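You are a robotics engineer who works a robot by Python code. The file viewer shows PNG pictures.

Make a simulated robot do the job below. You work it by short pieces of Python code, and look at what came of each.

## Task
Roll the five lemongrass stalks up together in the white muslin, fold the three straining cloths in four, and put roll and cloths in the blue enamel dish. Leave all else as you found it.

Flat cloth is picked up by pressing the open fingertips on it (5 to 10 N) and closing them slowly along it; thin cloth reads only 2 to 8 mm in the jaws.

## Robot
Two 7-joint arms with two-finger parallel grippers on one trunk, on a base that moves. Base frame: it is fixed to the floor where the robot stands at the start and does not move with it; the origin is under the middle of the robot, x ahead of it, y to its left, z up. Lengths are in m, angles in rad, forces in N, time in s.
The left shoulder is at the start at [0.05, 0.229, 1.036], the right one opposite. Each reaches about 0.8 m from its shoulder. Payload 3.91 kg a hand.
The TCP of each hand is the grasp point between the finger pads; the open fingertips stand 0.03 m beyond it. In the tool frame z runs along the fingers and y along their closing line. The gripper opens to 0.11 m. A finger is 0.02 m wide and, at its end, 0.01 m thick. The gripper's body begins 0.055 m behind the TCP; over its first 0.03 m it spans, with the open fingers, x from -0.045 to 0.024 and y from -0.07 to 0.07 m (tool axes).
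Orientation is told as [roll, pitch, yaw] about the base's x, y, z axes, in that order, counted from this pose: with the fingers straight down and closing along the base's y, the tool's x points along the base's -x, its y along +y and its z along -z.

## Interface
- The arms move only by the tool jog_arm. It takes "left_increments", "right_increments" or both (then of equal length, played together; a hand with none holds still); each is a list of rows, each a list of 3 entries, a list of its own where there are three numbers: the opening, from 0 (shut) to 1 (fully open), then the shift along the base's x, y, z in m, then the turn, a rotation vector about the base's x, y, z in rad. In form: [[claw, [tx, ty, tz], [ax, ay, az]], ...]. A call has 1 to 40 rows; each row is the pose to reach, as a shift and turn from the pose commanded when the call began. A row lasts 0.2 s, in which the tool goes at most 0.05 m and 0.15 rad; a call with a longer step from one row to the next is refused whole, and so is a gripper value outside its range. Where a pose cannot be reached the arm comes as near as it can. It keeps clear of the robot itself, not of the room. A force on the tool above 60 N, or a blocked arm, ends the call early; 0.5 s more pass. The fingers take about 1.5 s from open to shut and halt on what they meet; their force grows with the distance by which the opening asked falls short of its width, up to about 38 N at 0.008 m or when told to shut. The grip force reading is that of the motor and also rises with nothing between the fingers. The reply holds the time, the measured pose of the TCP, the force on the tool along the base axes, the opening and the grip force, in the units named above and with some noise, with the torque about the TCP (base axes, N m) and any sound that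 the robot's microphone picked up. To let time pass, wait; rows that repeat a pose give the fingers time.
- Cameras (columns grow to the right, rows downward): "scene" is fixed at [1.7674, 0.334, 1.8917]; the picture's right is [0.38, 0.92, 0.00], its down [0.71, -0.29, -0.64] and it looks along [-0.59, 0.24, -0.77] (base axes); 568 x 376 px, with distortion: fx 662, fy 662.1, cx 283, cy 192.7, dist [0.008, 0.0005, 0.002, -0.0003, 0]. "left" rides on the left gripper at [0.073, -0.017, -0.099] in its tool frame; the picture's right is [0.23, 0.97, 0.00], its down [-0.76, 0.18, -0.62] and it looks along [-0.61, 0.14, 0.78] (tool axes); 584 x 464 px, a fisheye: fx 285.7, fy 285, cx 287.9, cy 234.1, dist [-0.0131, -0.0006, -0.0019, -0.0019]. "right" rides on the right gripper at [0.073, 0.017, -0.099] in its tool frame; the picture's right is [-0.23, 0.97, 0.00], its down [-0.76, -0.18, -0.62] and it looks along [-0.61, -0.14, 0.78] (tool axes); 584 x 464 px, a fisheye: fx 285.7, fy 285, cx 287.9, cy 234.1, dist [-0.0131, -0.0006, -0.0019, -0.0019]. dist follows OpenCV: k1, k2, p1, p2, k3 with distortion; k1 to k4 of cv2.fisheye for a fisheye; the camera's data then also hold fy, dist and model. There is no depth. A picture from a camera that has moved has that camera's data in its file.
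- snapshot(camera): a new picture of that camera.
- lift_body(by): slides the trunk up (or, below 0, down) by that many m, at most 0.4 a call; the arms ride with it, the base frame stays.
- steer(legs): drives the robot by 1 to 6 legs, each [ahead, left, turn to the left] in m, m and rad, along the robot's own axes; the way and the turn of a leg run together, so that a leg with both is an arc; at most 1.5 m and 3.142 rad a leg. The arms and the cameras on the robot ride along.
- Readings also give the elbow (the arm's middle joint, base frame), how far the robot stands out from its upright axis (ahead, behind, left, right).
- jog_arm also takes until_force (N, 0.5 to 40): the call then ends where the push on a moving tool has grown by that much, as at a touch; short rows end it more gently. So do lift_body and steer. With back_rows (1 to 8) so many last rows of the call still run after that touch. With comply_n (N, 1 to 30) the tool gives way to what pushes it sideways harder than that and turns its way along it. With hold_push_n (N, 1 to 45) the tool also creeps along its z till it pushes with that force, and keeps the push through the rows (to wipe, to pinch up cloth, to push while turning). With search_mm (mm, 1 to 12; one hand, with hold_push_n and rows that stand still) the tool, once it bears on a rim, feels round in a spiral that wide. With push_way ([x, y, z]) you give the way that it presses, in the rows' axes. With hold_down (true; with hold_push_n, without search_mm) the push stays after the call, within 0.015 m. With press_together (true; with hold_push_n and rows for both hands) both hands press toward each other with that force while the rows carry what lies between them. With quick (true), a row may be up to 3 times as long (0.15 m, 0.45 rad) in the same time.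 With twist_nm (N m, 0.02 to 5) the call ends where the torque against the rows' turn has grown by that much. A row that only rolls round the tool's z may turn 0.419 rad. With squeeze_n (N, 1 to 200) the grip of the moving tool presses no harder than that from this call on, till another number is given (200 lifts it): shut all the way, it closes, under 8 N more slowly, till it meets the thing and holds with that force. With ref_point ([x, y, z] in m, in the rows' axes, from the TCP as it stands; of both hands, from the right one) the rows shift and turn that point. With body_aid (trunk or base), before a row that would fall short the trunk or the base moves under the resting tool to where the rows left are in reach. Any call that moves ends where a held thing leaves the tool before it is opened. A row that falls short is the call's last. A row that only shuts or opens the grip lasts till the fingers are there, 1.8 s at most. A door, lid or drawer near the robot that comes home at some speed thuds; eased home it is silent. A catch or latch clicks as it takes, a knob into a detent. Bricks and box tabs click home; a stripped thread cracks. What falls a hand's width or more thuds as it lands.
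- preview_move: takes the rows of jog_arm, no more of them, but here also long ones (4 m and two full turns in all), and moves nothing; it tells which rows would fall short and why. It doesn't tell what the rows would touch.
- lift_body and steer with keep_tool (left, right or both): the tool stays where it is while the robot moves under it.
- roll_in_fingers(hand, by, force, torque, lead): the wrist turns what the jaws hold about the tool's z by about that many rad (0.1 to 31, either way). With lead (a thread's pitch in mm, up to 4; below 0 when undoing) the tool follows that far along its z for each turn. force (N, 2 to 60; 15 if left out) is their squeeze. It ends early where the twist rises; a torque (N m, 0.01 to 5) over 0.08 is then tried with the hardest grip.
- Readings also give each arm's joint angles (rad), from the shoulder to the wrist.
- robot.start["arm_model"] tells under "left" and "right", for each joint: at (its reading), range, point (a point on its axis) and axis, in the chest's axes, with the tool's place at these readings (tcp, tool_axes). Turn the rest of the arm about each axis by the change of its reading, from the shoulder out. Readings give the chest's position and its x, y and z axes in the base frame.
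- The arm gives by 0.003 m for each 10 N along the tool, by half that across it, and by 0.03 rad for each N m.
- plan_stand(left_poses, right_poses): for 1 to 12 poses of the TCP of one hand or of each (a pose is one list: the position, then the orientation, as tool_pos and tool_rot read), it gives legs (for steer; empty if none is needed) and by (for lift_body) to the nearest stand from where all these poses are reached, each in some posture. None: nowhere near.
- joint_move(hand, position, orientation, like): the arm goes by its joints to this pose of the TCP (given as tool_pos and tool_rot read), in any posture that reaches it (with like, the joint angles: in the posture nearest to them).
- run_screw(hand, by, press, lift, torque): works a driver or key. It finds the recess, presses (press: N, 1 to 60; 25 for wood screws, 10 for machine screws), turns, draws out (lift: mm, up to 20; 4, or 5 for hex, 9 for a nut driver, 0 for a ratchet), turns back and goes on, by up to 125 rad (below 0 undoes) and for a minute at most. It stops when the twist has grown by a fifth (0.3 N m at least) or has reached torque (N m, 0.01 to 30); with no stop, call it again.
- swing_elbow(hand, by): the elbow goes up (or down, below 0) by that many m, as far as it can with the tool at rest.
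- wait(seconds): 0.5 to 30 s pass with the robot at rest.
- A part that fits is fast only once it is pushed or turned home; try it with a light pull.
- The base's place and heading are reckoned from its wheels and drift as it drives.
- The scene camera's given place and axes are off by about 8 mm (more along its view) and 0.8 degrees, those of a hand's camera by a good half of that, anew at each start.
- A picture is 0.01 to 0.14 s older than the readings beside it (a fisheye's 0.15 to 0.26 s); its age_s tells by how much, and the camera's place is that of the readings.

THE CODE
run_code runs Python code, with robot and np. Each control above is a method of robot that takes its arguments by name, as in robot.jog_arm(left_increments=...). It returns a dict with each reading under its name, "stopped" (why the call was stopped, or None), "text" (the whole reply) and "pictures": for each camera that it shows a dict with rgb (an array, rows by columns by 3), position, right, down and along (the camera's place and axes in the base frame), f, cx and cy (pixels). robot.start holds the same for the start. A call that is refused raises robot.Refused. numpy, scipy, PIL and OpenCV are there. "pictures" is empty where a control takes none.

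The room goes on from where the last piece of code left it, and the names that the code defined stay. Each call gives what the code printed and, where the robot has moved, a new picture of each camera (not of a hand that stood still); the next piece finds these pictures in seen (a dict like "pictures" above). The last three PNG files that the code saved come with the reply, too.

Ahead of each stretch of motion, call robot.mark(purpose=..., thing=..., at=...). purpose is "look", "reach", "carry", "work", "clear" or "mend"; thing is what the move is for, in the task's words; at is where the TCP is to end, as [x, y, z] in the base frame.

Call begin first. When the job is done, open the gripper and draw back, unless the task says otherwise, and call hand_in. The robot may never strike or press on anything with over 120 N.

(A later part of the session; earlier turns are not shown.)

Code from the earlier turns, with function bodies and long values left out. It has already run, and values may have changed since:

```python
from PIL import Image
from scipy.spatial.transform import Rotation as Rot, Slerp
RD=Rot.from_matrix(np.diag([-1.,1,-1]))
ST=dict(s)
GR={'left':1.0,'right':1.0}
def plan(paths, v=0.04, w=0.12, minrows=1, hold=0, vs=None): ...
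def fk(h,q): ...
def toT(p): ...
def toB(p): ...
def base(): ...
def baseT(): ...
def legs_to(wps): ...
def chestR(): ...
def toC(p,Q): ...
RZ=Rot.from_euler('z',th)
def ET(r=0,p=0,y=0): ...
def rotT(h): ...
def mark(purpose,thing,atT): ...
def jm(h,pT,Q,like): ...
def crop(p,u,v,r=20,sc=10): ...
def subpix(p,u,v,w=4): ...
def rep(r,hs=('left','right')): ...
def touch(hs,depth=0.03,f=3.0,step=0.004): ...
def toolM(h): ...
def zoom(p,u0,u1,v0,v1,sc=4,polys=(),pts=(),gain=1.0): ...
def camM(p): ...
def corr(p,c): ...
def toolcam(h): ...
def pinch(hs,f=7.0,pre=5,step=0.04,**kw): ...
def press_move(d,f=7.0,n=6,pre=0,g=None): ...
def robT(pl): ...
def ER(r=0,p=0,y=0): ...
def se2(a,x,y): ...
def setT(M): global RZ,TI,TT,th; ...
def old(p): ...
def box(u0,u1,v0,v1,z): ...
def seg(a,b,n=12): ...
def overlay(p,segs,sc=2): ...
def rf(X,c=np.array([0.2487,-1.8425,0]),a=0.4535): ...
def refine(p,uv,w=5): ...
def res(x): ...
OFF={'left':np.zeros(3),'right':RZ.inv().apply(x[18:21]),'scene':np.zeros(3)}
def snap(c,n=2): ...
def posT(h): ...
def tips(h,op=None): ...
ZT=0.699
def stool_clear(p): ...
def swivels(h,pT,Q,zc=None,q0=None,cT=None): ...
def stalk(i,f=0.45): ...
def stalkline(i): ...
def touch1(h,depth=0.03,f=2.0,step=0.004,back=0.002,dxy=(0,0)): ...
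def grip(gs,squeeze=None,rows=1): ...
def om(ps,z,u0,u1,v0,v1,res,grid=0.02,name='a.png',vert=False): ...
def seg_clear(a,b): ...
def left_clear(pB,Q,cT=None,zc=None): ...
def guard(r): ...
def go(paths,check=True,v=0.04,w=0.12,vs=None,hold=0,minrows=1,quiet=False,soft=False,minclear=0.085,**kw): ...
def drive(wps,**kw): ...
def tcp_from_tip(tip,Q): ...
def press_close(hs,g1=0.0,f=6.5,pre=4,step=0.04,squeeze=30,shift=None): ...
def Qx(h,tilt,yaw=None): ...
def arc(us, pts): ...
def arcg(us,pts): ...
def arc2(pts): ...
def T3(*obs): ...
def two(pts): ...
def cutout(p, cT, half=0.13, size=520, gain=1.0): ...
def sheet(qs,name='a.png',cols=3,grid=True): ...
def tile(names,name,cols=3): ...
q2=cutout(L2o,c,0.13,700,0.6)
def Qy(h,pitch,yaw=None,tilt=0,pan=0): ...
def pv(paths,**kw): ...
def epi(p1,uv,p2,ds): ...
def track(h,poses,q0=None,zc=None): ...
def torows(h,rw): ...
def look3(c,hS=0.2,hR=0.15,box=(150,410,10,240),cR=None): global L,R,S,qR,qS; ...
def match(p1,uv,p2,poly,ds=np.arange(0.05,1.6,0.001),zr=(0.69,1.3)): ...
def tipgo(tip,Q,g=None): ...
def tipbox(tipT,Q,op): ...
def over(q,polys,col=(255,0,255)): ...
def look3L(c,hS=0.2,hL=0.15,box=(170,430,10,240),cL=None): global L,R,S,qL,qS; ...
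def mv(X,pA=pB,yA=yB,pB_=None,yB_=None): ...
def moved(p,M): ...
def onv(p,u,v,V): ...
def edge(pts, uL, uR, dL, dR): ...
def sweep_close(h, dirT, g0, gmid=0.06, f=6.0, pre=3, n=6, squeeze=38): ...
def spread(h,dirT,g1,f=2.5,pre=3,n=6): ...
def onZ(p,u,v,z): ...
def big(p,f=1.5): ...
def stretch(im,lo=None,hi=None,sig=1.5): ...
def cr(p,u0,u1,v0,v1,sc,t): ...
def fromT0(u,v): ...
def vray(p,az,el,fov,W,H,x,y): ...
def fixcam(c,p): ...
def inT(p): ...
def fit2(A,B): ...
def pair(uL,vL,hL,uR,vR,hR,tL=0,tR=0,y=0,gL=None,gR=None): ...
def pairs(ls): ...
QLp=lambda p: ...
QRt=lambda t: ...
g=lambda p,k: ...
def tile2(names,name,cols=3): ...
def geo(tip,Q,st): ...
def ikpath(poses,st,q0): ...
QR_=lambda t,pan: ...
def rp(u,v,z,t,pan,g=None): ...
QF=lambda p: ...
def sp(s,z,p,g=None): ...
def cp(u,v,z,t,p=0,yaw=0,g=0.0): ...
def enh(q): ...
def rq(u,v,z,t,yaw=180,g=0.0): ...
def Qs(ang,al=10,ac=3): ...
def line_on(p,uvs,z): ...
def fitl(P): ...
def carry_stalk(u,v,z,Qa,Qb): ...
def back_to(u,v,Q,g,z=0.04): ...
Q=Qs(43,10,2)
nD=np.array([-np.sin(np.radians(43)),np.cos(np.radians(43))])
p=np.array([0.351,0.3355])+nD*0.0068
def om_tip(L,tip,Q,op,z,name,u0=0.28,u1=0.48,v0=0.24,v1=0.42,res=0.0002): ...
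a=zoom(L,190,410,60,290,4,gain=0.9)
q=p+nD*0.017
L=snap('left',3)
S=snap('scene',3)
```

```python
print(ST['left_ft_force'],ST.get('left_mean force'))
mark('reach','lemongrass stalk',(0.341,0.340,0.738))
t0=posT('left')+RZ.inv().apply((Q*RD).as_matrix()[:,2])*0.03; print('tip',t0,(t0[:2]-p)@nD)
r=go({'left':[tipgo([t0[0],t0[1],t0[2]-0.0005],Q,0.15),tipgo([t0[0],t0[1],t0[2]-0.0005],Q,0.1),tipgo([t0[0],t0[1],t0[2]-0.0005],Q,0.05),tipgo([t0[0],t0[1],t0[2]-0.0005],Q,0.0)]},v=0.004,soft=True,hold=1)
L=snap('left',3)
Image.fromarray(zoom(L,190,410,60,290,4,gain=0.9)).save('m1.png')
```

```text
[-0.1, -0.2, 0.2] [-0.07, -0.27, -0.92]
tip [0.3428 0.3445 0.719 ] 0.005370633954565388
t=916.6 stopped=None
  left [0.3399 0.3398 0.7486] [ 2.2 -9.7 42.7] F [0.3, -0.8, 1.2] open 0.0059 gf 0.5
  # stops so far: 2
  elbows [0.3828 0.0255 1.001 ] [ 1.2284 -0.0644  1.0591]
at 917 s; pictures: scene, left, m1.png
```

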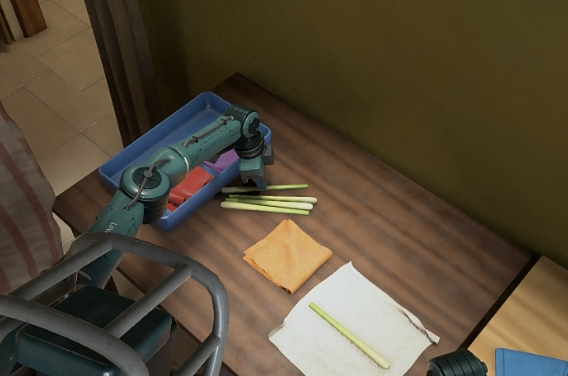

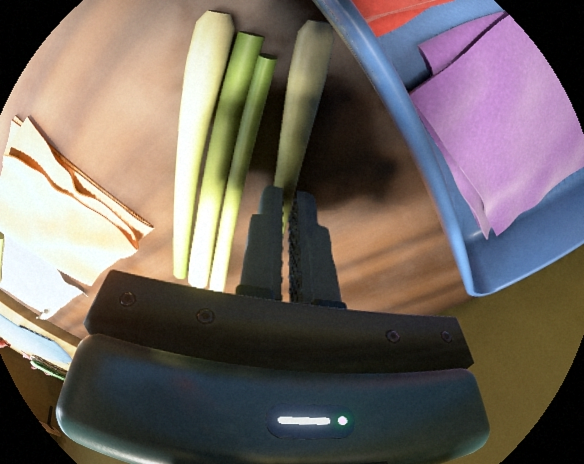

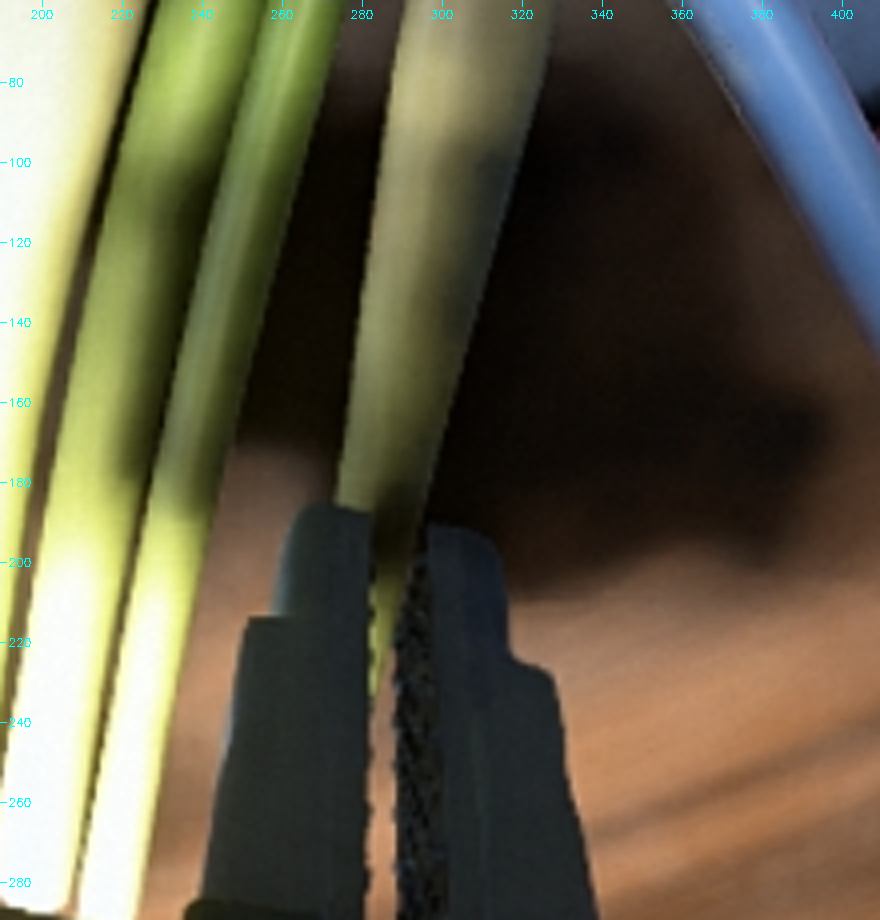

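```python
r=go({'left':[tipgo([t0[0],t0[1],ZT+0.0255],Q,0.0),tipgo([t0[0],t0[1],ZT+0.027],Q,0.18)]},v=0.006,hold=1)
L=snap('left',2); a=zoom(L,190,410,60,290,4,gain=0.9)
r=touch1('left',depth=0.019,f=2.0,step=0.0025,back=0.001)
L=snap('left',2)
Image.fromarray(np.hstack([a,zoom(L,190,410,60,290,4,gain=0.9)])).save('m1.png')
```

```text
t=917.8 stopped=None
  left [0.3396 0.3407 0.755 ] [  2.3 -10.1  42.7] F [-0.3, -0.7, -1.2] open 0.0199 gf 0.0
  # stops so far: 2
  elbows [0.3794 0.0244 1.0052] [ 1.2284 -0.0644  1.0591]
t=919.7 stopped=None
  left [0.3401 0.3404 0.7367] [  2.3 -10.1  42.5] F [-0.3, -0.5, -0.8] open 0.0199 gf 0.1
  # stops so far: 2
at 920 s; pictures: scene, left, m1.png
```

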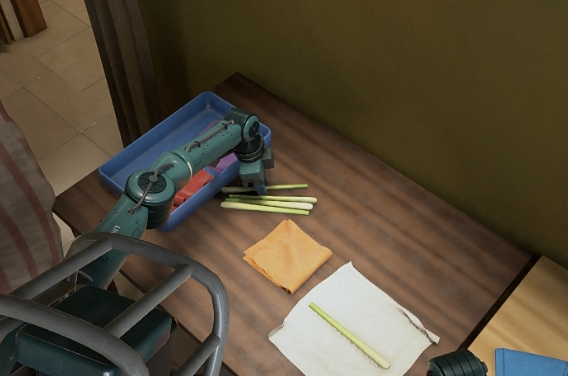

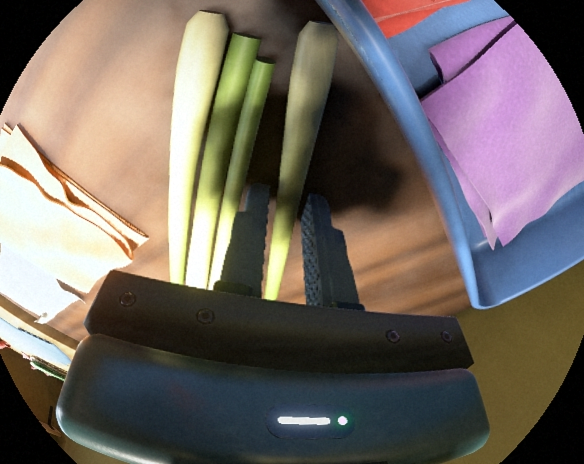

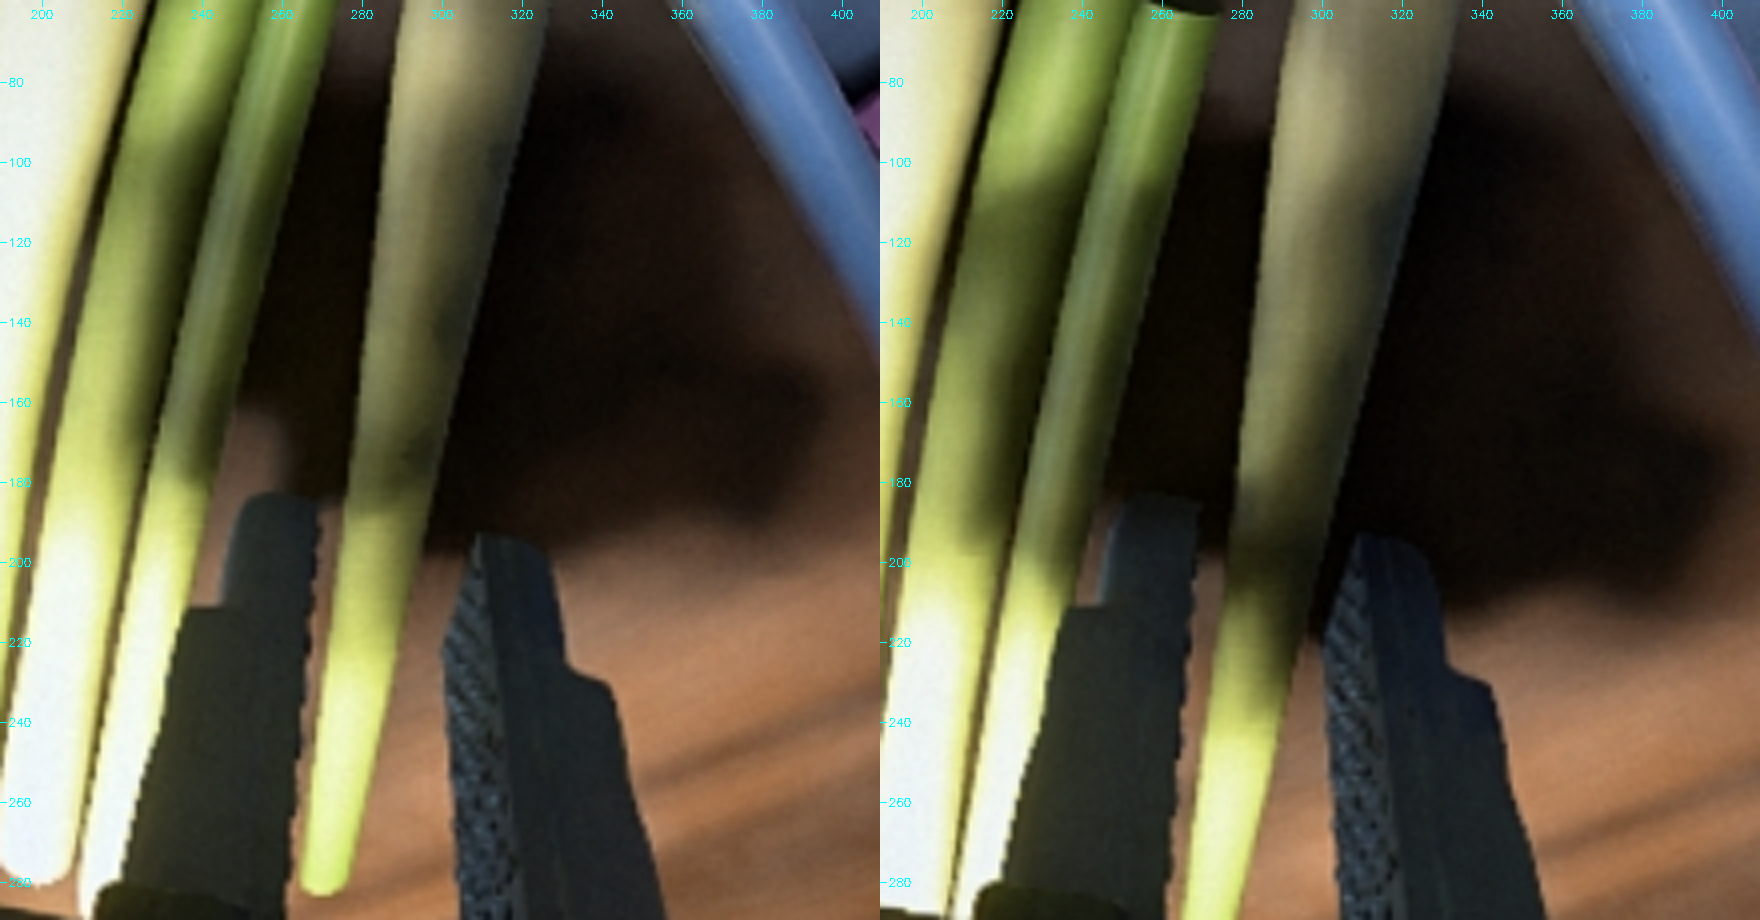

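```python
r=grip({'left':0.0},squeeze=9)
assert r['left_opening']>0.009
mark('carry','lemongrass stalk',(0.725,0.217,0.745))
Qb=Qs(0,10,-12)
r=carry_stalk(0.725,0.2155,0.028,Q,Qb)
L=snap('left',2); S=snap('scene',3)
om([L,S],ZT+0.012,0.60,0.88,0.12,0.30,0.0004,0.02,'m1.png',vert=True)
```

```text
t=920.8 stopped=None
  left [0.3397 0.3411 0.7379] [  1.8 -10.3  42.9] F [1.7, 0.7, 0.7] open 0.0123 gf 9.0
  # stops so far: 2
t=924.1 stopped=None
  left [0.7197 0.2211 0.7552] [-11.8  -9.6   1.6] F [-0.2, -0.5, -1.2] open 0.0118 gf 6.5
  # stops so far: 2
  elbows [0.4778 0.0582 1.0149] [ 1.2284 -0.0644  1.0591]
at 924 s; pictures: scene, left, m1.png
```

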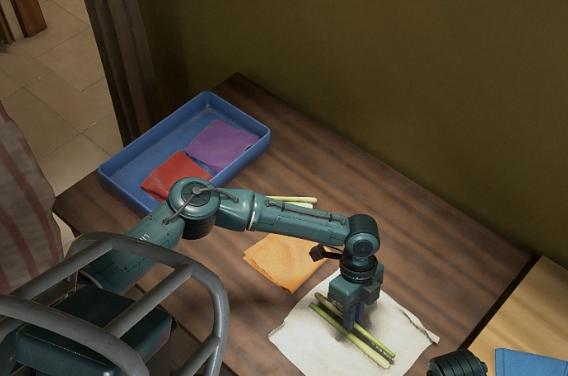

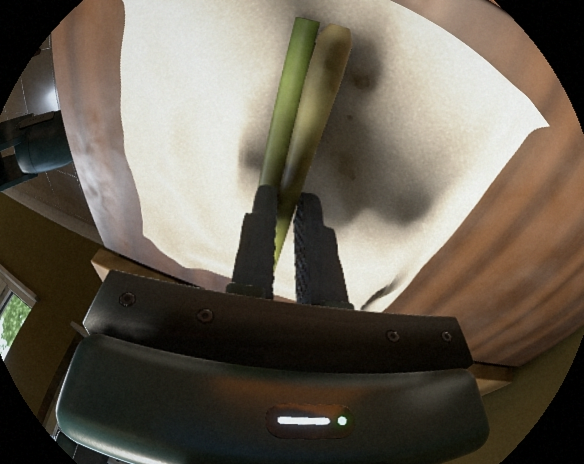

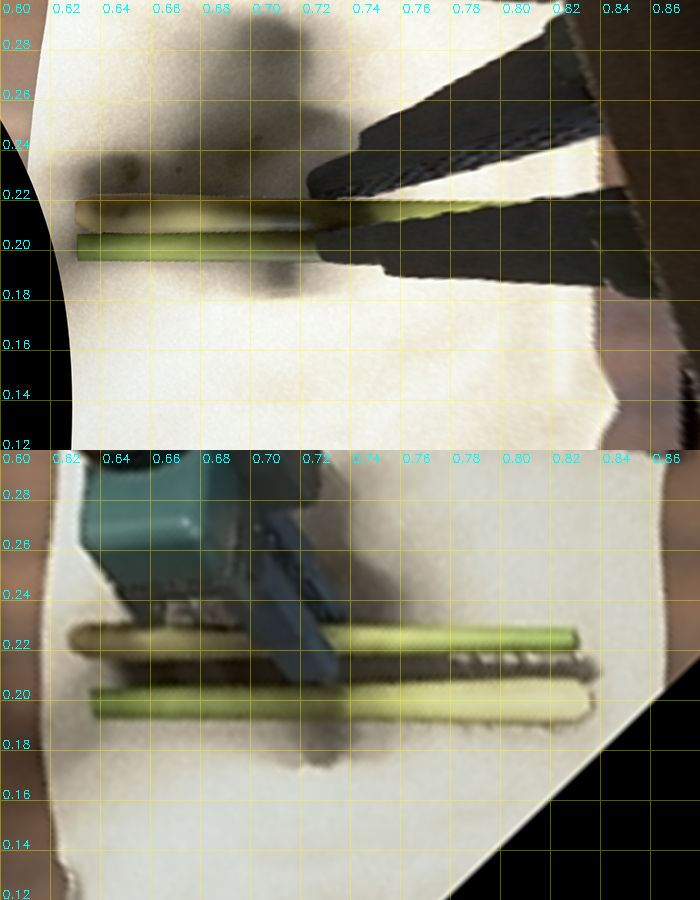

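```python
r=go({'left':[tipgo([0.727,0.2165,ZT+0.0195],Qb)]},v=0.008)
print(r['left_ft_force'])
r=grip({'left':0.16})
L=snap('left',2); S=snap('scene',3)
om([L,S],ZT+0.008,0.60,0.88,0.12,0.30,0.0004,0.02,'m1.png',vert=True)
```

```text
t=924.9 stopped=None
  left [0.7218 0.2226 0.7469] [-12.2 -10.    2. ] F [-0.2, -0.6, -1.0] open 0.0118 gf 5.9
  # stops so far: 2
  elbows [0.4821 0.0574 1.0089] [ 1.2284 -0.0644  1.0591]
[-0.2, -0.6, -1.0]
t=925.4 stopped=None
  left [0.7217 0.2226 0.7469] [-12.2 -10.    2. ] F [-0.2, -0.6, -0.8] open 0.0179 gf 0.1
  # stops so far: 2
at 925 s; pictures: scene, left, m1.png
```

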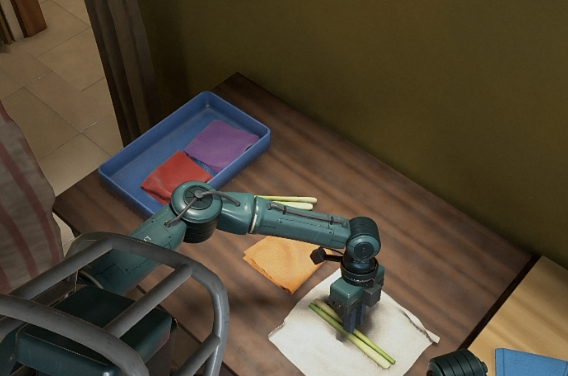

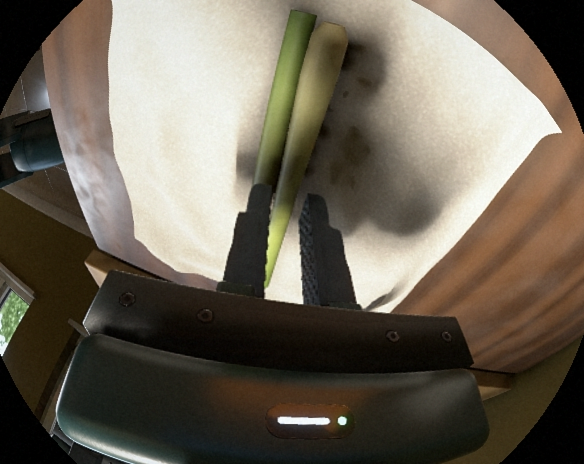

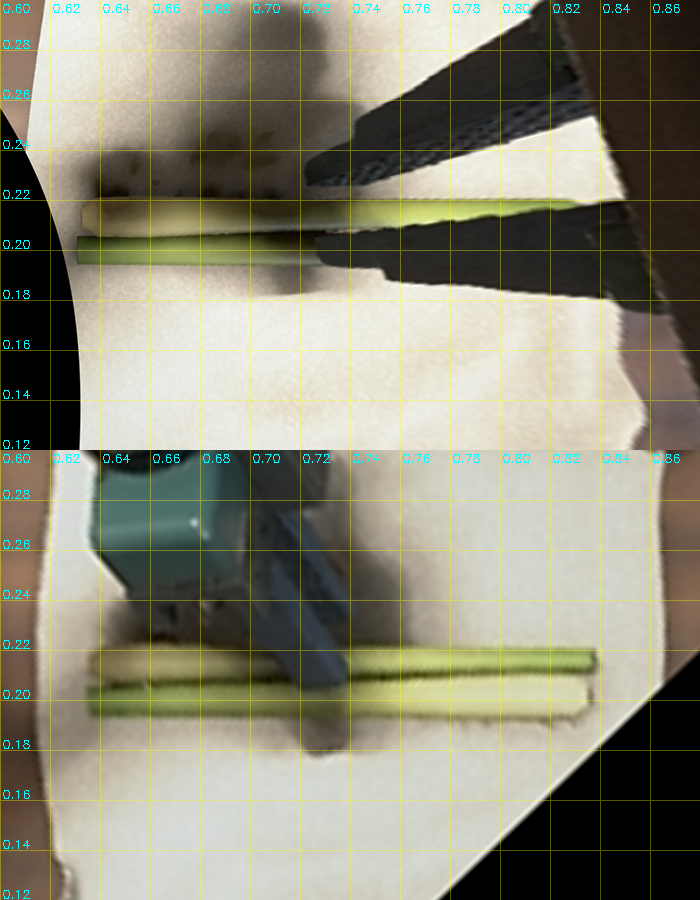

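```python
def back_to2(Qfrom,u,v,Q,g,z=0.04):
    p=posT('left'); t=p+RZ.inv().apply((Qfrom*RD).as_matrix()[:,2])*0.03
    mark('reach','lemongrass stalk',(u,v,0.738))
    P={'left':[tipgo([t[0]-0.005,t[1]+0.004,ZT+0.055],Qfrom,GR['left']),tipgo([0.56,0.27,ZT+0.07],Slerp([0,1],Rot.concatenate([Qfrom,Q]))(0.5),g),tipgo([u+0.004,v,ZT+z+0.015],Q,g),tipgo([u,v,ZT+z],Q,g)]}
    return go(P,vs=[0.02,0.045,0.045,0.018],hold=1)
aC=np.radians(38.8); dC=np.array([np.cos(aC),np.sin(aC)]); nC=np.array([-dC[1],dC[0]]); C0=np.array([0.3775,0.3345])+dC*0.005
Q=Qs(38.8,12,2)
def reach_ok(wps,h='left'):
    pb={h:[((toB(np.array(x[0],float)+OFF[h])),)+tuple(x[1:]) for x in wps]}
    pl=plan(pb,v=0.04,w=0.12,vs=None,hold=0,minrows=1)
    n=len(pl[h]); idx=np.unique(np.linspace(0,n-1,min(n,40)).round().astype(int))
    return robot.preview_move(**{h+'_increments':torows(h,[pl[h][i] for i in idx])})['text']
for al,ac in ((10,2),(12,2),(14,2),(14,4)):
    Qt=Qs(38.8,al,ac); e=C0+nC*0.027
    print(al,ac,reach_ok([tipgo([0.56,0.27,ZT+0.07],Qt,0.2),tipgo([e[0],e[1],ZT+0.018],Qt,0.2)])[:200])
```

```text
10 2 left hand would fall short: row 13 (row 13: the arm is stretched; short by 0.007 m and 0.0 rad; the last pose is in reach with the trunk moved by -0.05 m; with body_aid the robot looks for a place fro
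12 2 left hand would fall short: row 13 (row 13: the arm is stretched; short by 0.004 m and 0.0 rad; the last pose is in reach with the trunk moved by -0.05 m; with body_aid the robot looks for a place fro
14 2 every row is in reach
14 4 every row is in reach
at 925 s; pictures: scene
```

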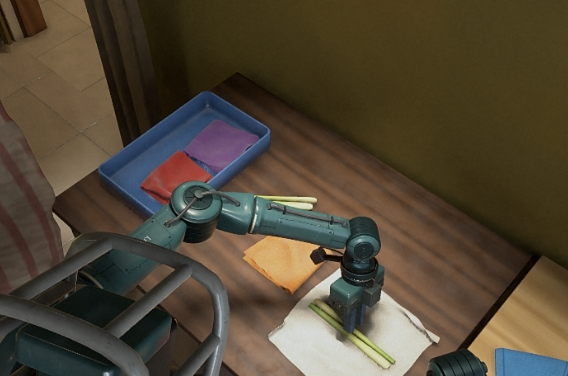

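```python
Q=Qs(38.8,15,2)
pC=C0+nC*0.0155
r=back_to2(Qb,pC[0],pC[1],Q,0.2,z=0.034)
L=snap('left',3); S=snap('scene',3)
om_tip(L,[pC[0],pC[1],ZT],Q,0.022,0.0065,'m1.png')
Image.fromarray(zoom(L,190,410,20,290,4,gain=0.9)).save('m2.png')
om([S],ZT+0.008,0.60,0.88,0.12,0.30,0.0004,0.02,'m3.png',vert=True)
```

```text
t=928.3 stopped=None
  left [0.3663 0.3436 0.7628] [  1.9 -15.1  38.5] F [-0.3, -0.5, -1.0] open 0.0207 gf 0.1
  # stops so far: 2
  elbows [0.3637 0.016  1.01  ] [ 1.2283 -0.0645  1.0599]
at 928 s; pictures: scene, left, m1.png, m2.png, m3.png
```

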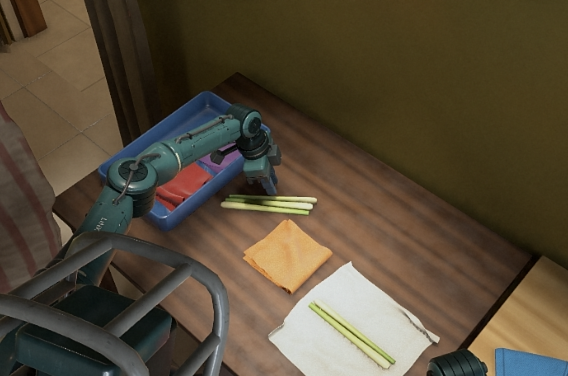

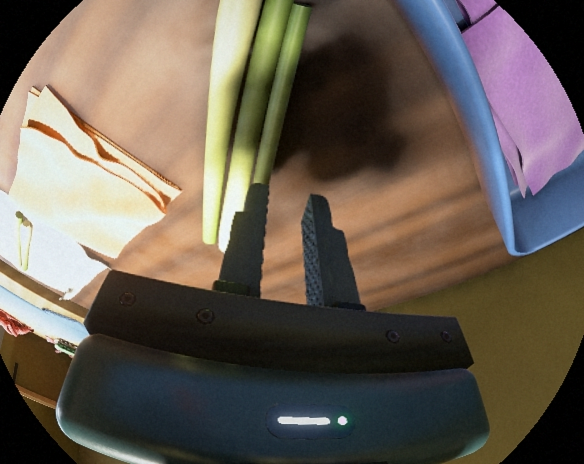

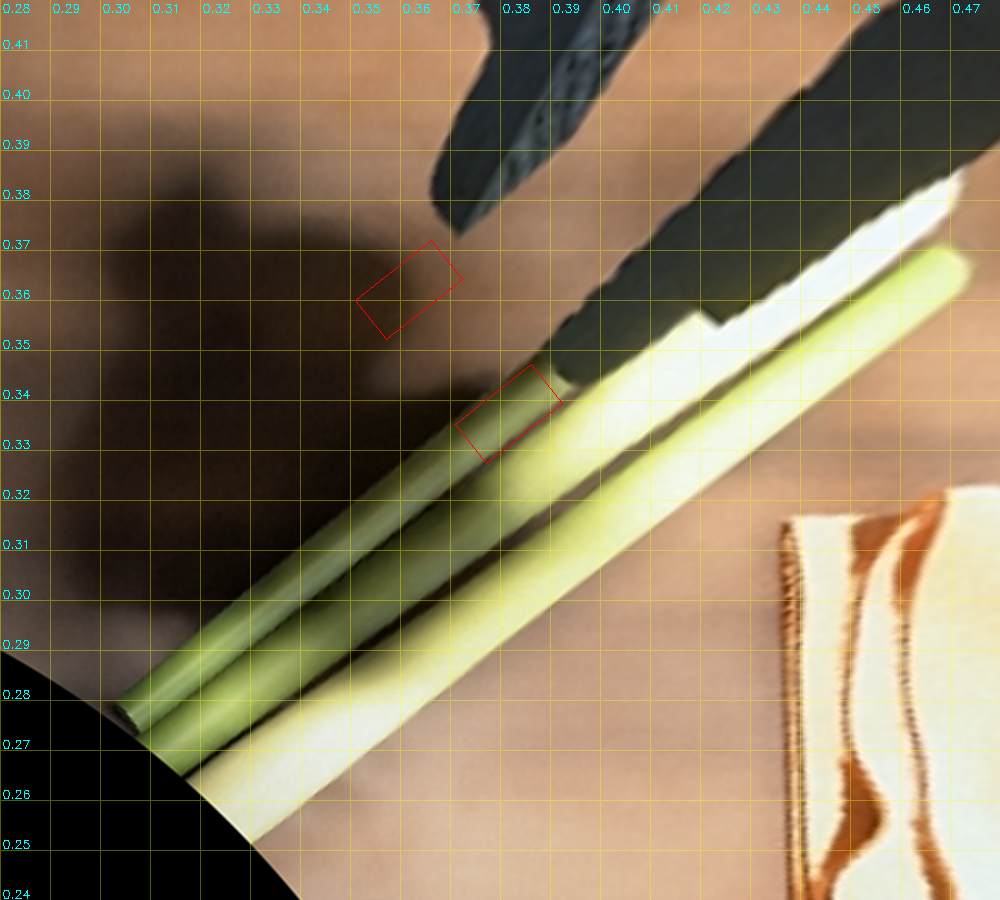

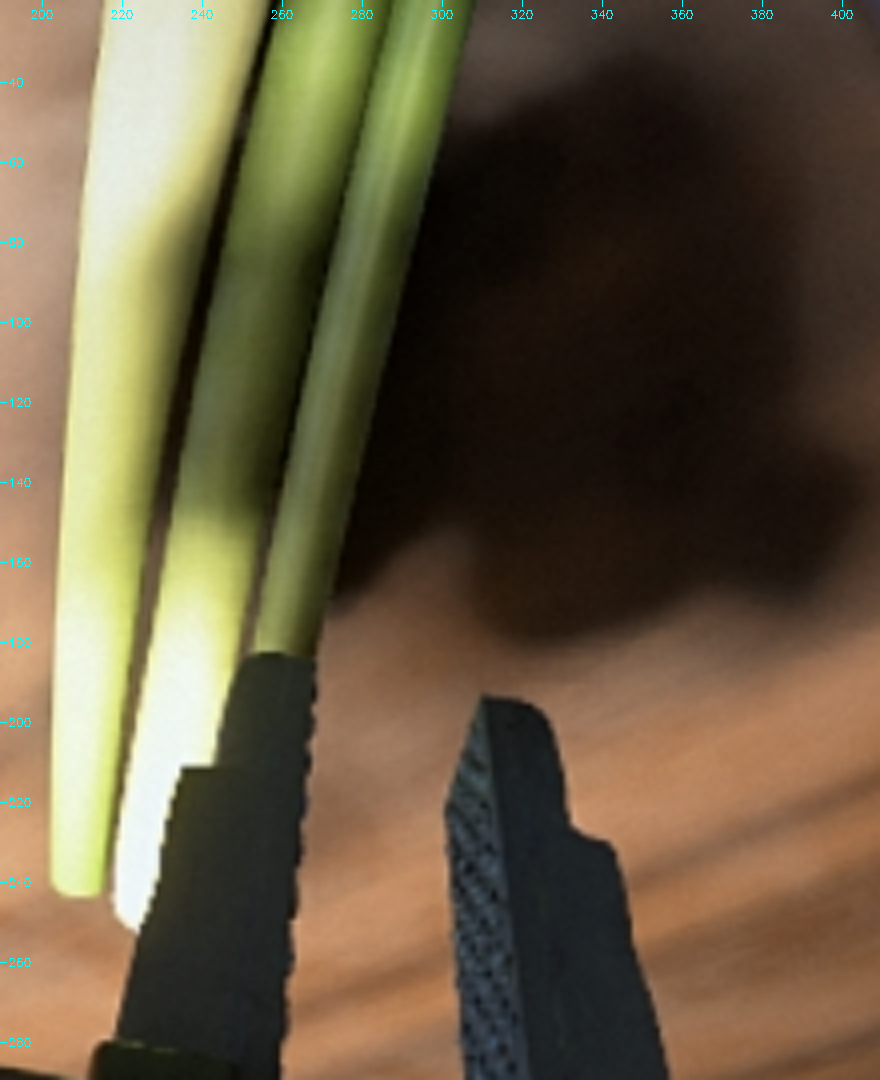

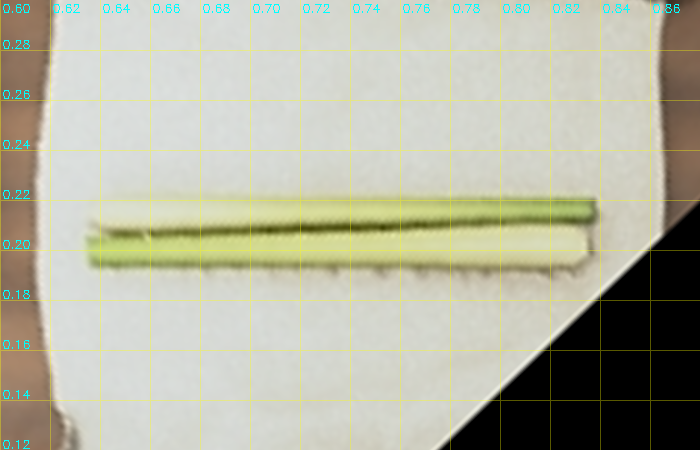

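```python
q=pC-nC*0.001
r=go({'left':[tipgo([q[0],q[1],ZT+0.023],Q,0.2)]},v=0.012,quiet=True)
r=touch1('left',depth=0.012,f=1.6,step=0.002,back=0.0)
t1=posT('left')+RZ.inv().apply((Q*RD).as_matrix()[:,2])*0.03; print('tip',t1-[0,0,ZT],(t1[:2]-C0)@nC)
L=snap('left',2)
Image.fromarray(zoom(L,190,410,60,290,4,gain=0.9)).save('m1.png')
```

```text
t=929.9 stopped=stopped in row 2 (left hand): the force on the tool changed by as much as was asked; the commanded pose now lies on the row's line, as far along as the tool got
  left [0.367  0.3442 0.7499] [  1.9 -15.   38.5] F [-0.1, -0.4, -0.4] open 0.0207 gf 0.2
  # stops so far: 2
  # stopped in row 2 (left hand): the force on the tool changed by as much as was asked; the commanded pose now lies on the row's line, as far along as the tool got
tip [0.3724 0.3499 0.0219] 0.015131930885511617
at 930 s; pictures: scene, left, m1.png
```

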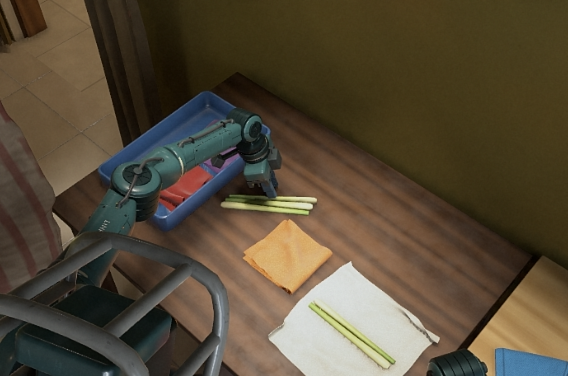

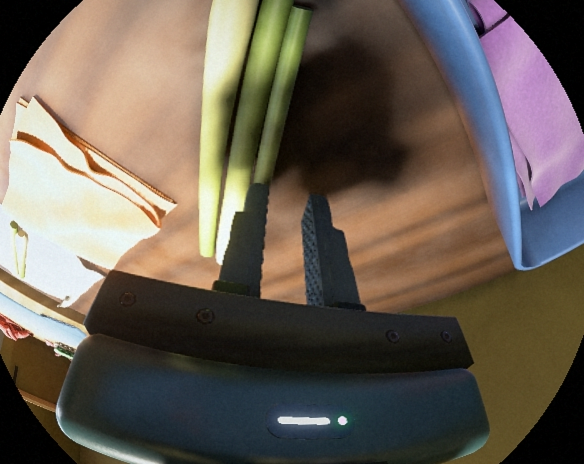

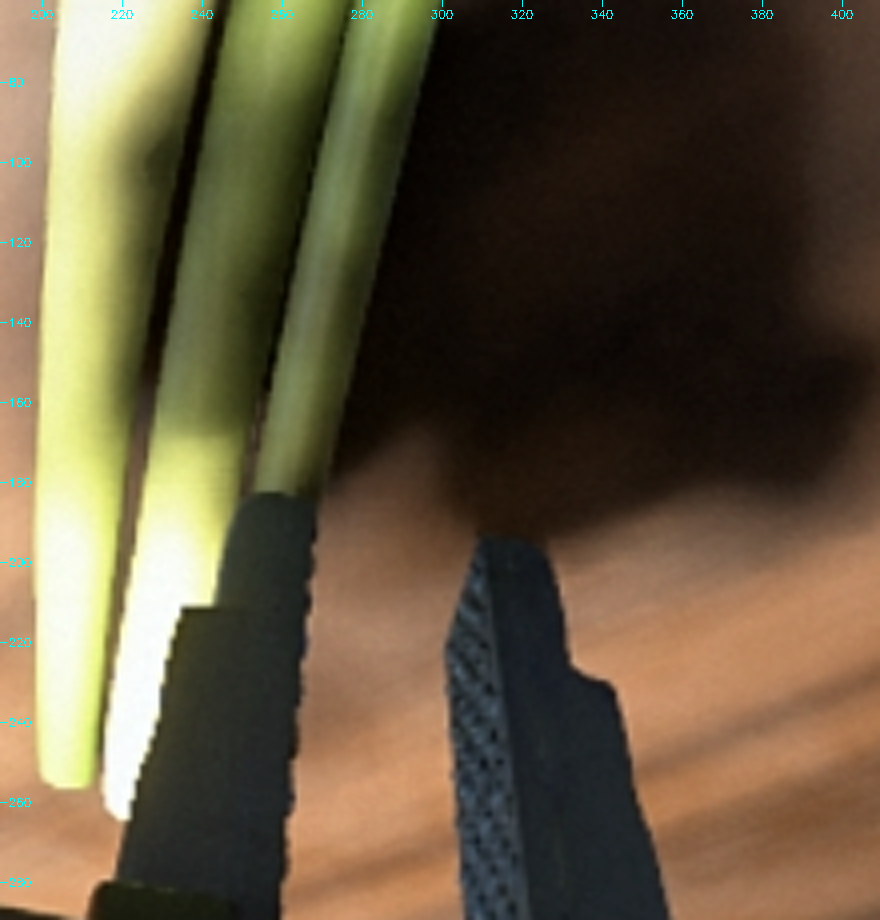

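```python
r=go({'left':[tipgo([q[0],q[1],ZT+0.0195],Q,0.2)]},v=0.003,hold=2)
print(ST['left_mean force'])
```

```text
t=930.5 stopped=None
  left [0.3669 0.3437 0.7497] [  2.3 -14.7  38.1] F [0.1, -0.9, 3.3] open 0.0207 gf 0.8
  # stops so far: 2
  elbows [0.3684 0.0175 1.0019] [ 1.2282 -0.0645  1.0598]
[-0.52, -0.57, 2.73]
at 931 s; pictures: scene
```

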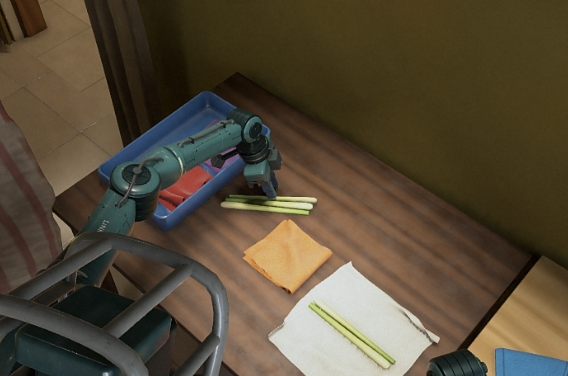

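```python
e=q+nC*0.010
r=go({'left':[tipgo([e[0],e[1],ZT+0.0195],Q,0.0)]},v=0.0022,hold=2,soft=True)
L=snap('left',2)
Image.fromarray(zoom(L,190,410,20,290,4,gain=0.9)).save('m1.png')
```

```text
t=932.2 stopped=None
  left [0.3607 0.3498 0.7459] [  2.2 -15.1  38.4] F [-0.8, -0.4, 1.4] open 0.0 gf 0.0
  # stops so far: 2
  elbows [0.3877 0.027  0.995 ] [ 1.2289 -0.0636  1.06  ]
at 932 s; pictures: scene, left, m1.png
```

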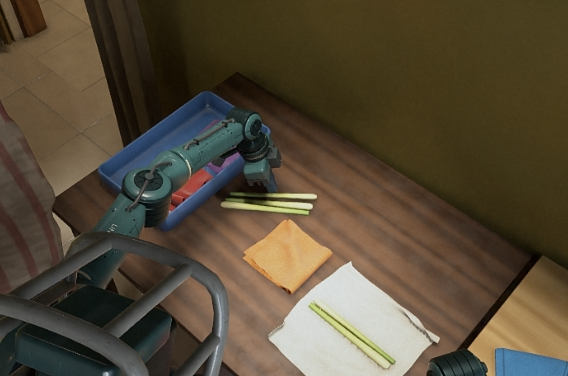

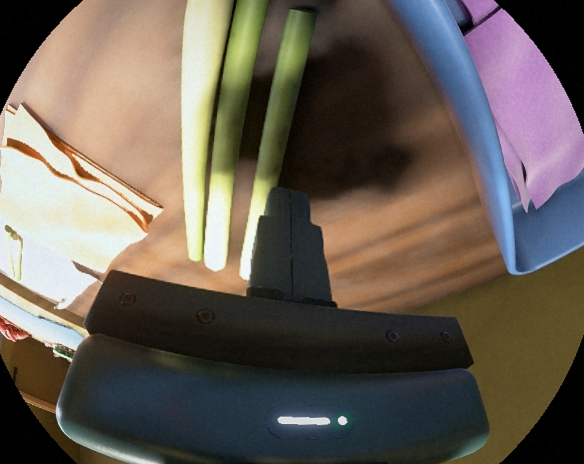

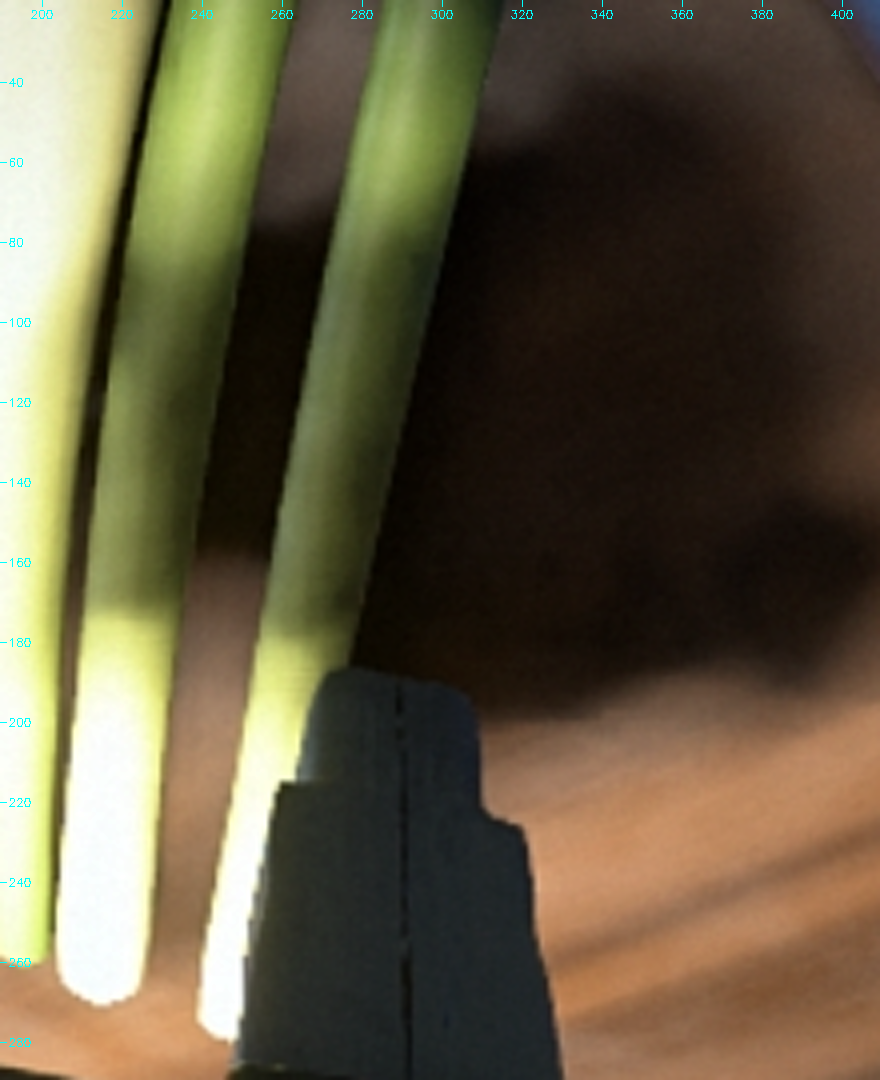

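```python
g1=q+nC*0.0005+dC*0.012
om_tip(L,[g1[0],g1[1],ZT],Q,0.018,0.0055,'m1.png',u0=0.33,u1=0.45,v0=0.30,v1=0.40,res=0.00012)
for z in (0.005,0.008):
    a=line_on(L,[(240,140),(234,180),(230,220)],ZT+z); b=line_on(L,[(260,140),(254,180),(247,220)],ZT+z); c=line_on(L,[(286,140),(278,180)],ZT+z)
    print(z,[(((x-C0)@dC).round(4),((x-C0)@nC).round(4)) for x in (a,b,c)])
tc=posT('left')+RZ.inv().apply((Q*RD).as_matrix()[:,2])*0.03; print(tc-[0,0,ZT],(tc[:2]-C0)@nC)
print([ ((line_on(L,[uv],tc[2]+0.0026)-C0)@nC).round(4) for uv in ((268,192),(289,188),(309,198))])
```

```text
0.005 [(array([-0.0295, -0.0017,  0.0343]), array([-0.006 , -0.0066, -0.0066])), (array([-0.0313, -0.004 ,  0.0318]), array([0.0037, 0.0045, 0.0045])), (array([-0.034 , -0.0068]), array([0.0161, 0.0175]))]
0.008 [(array([-0.0316, -0.0045,  0.0305]), array([-0.0058, -0.0064, -0.0063])), (array([-0.0334, -0.0068,  0.0281]), array([0.0036, 0.0044, 0.0044])), (array([-0.036 , -0.0095]), array([0.0157, 0.0171]))]
[0.3661 0.3554 0.0179] 0.023443751344432502
[array([0.012]), array([0.0216]), array([0.0331])]
at 932 s; pictures: m1.png
```

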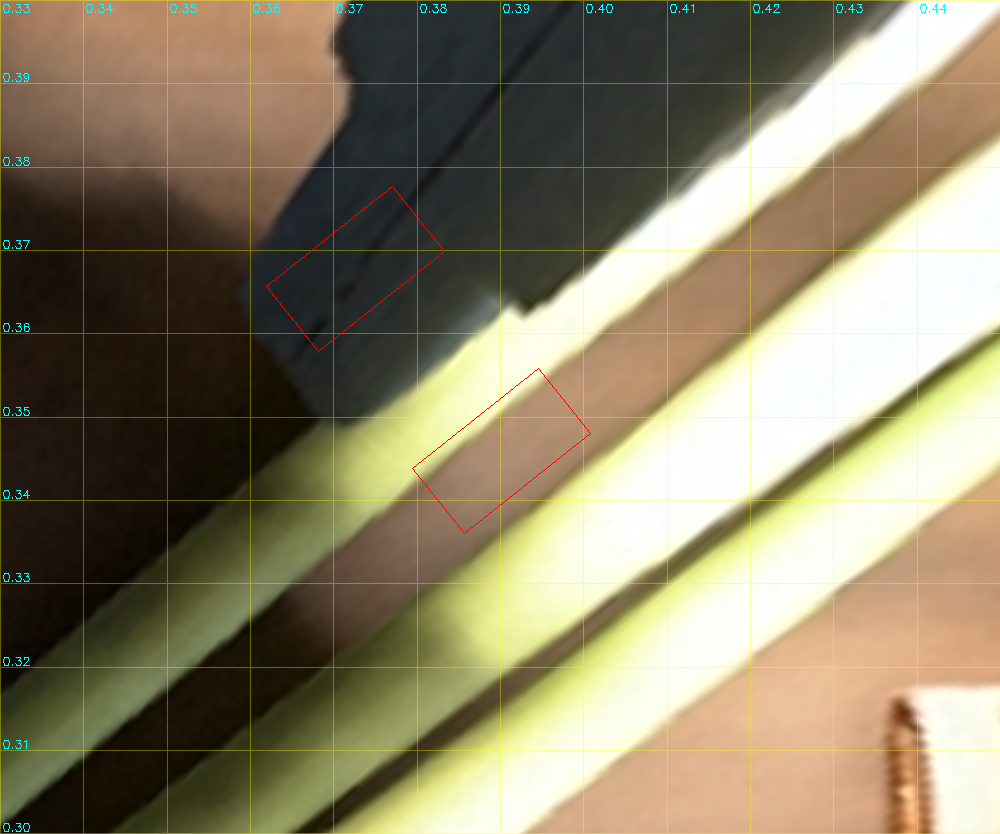

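```python
mark('reach','lemongrass stalk',(0.375,0.350,0.738))
r=go({'left':[tipgo([e[0],e[1],ZT+0.027],Q,0.0),tipgo([g1[0],g1[1],ZT+0.027],Q,0.165)]},v=0.008,hold=1)
L=snap('left',2); a=zoom(L,190,410,60,290,4,gain=0.9)
r=touch1('left',depth=0.02,f=2.5,step=0.0025,back=0.001)
tc=posT('left')+RZ.inv().apply((Q*RD).as_matrix()[:,2])*0.03; print(tc-[0,0,ZT],(tc[:2]-C0)@nC)
L=snap('left',2)
Image.fromarray(np.hstack([a,zoom(L,190,410,60,290,4,gain=0.9)])).save('m1.png')
```

```text
t=933.6 stopped=None
  left [0.3761 0.3517 0.7549] [  2.1 -15.   38.2] F [-0.3, -0.3, -1.2] open 0.0179 gf 0.0
  # stops so far: 2
  elbows [0.3808 0.0245 1.0021] [ 1.2289 -0.0636  1.06  ]
t=935.6 stopped=None
  left [0.3757 0.3515 0.7479] [  2.1 -15.   38.2] F [-0.3, -0.4, -1.0] open 0.0179 gf 0.1
  # a touch in row 5; it went on from row 9
  # stops so far: 2
[0.3812 0.3571 0.0199] 0.015345991168262182
at 936 s; pictures: scene, left, m1.png
```

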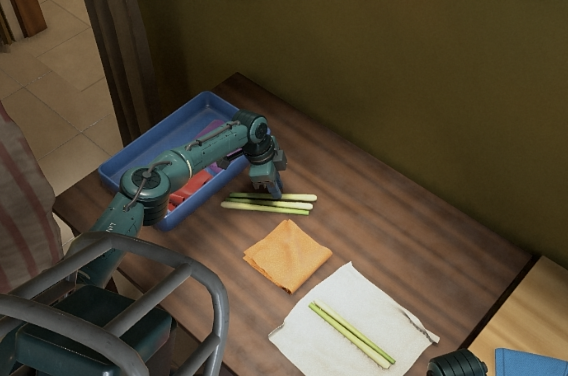

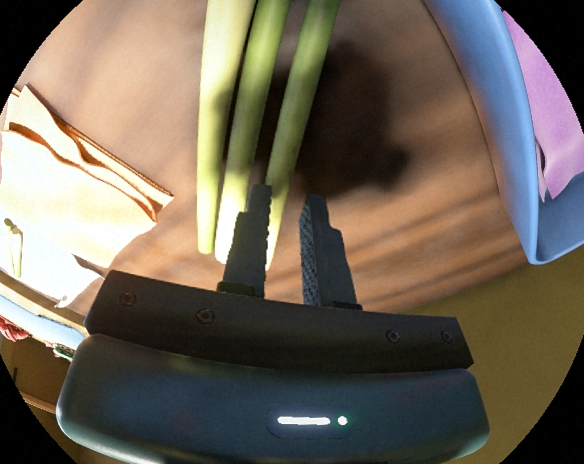

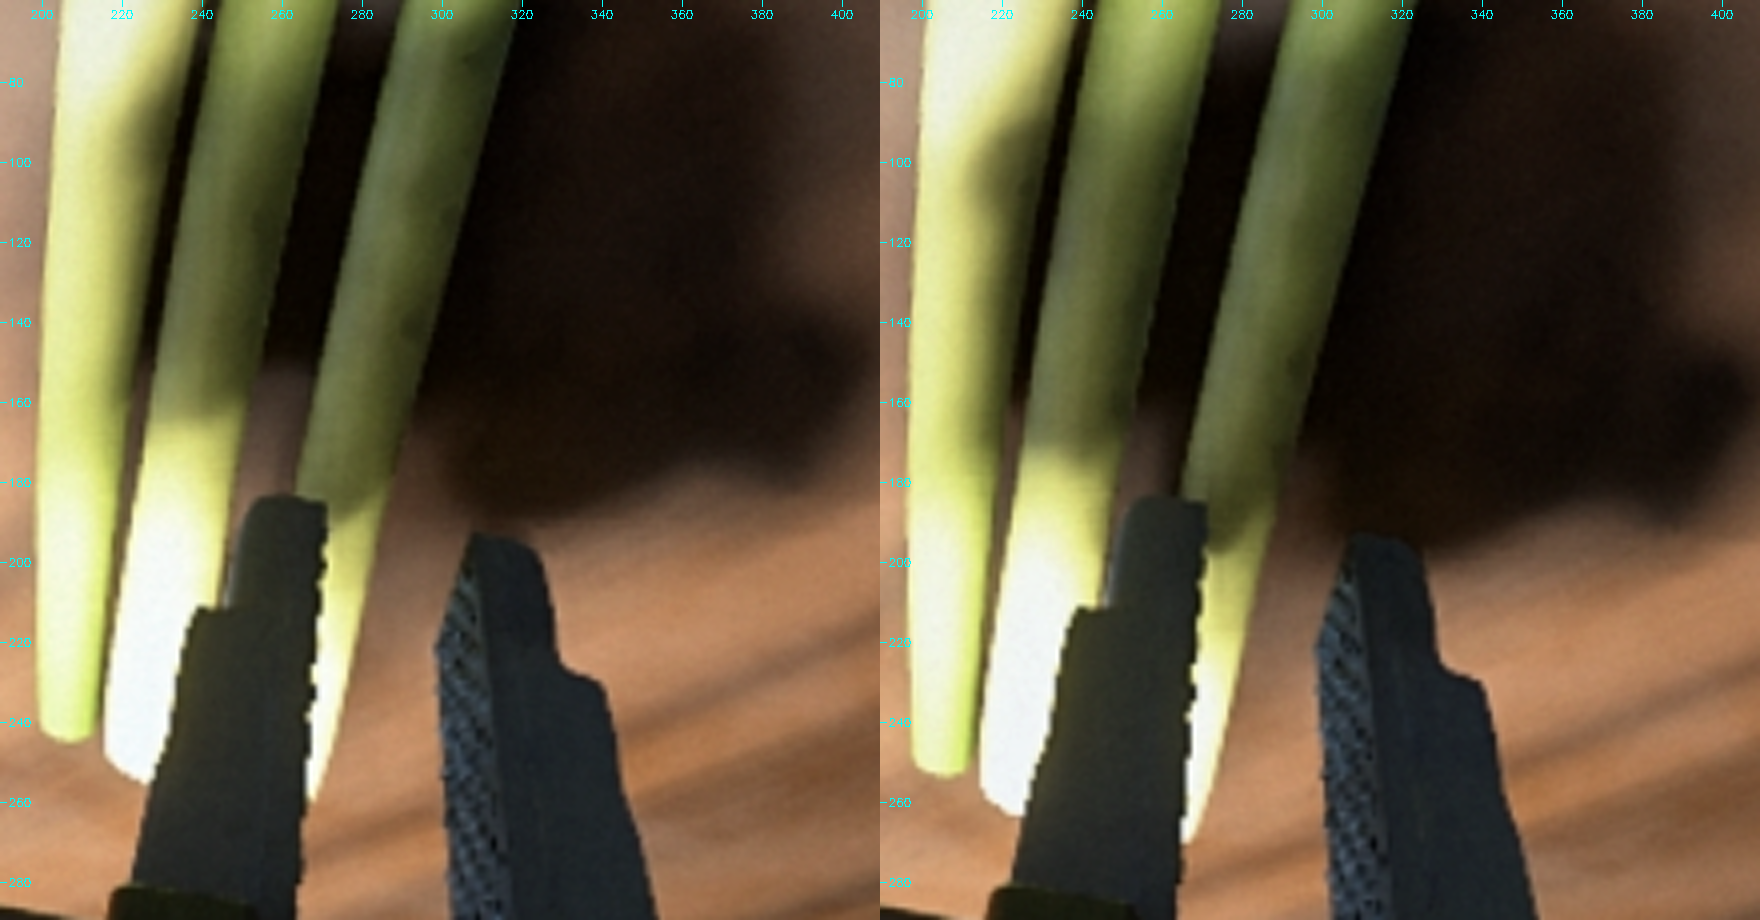

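```python
Q2=Qs(38.8,18,3)
s1=g1+nC*0.007; s2=g1+nC*0.016
W=[tipgo([g1[0],g1[1],ZT+0.0172],Q,0.165),tipgo([s1[0],s1[1],ZT+0.0195],Slerp([0,1],Rot.concatenate([Q,Q2]))(0.5),0.06),tipgo([s2[0],s2[1],ZT+0.0200],Q2,0.0)]
print(reach_ok(W+[tipgo([s2[0],s2[1],ZT+0.028],Q2,0.0)])[:200])
r=go({'left':W},v=0.0025,hold=1,soft=True)
L=snap('left',2)
Image.fromarray(zoom(L,190,410,20,290,4,gain=0.9)).save('m1.png')
```

```text
every row is in reach
t=937.9 stopped=None
  left [0.3657 0.361  0.7473] [  2.9 -18.   37.8] F [-0.3, -0.5, -1.1] open 0.0 gf 28.9
  # stops so far: 2
  elbows [0.4147 0.037  0.9892] [ 1.2289 -0.0636  1.06  ]
at 938 s; pictures: scene, left, m1.png
```

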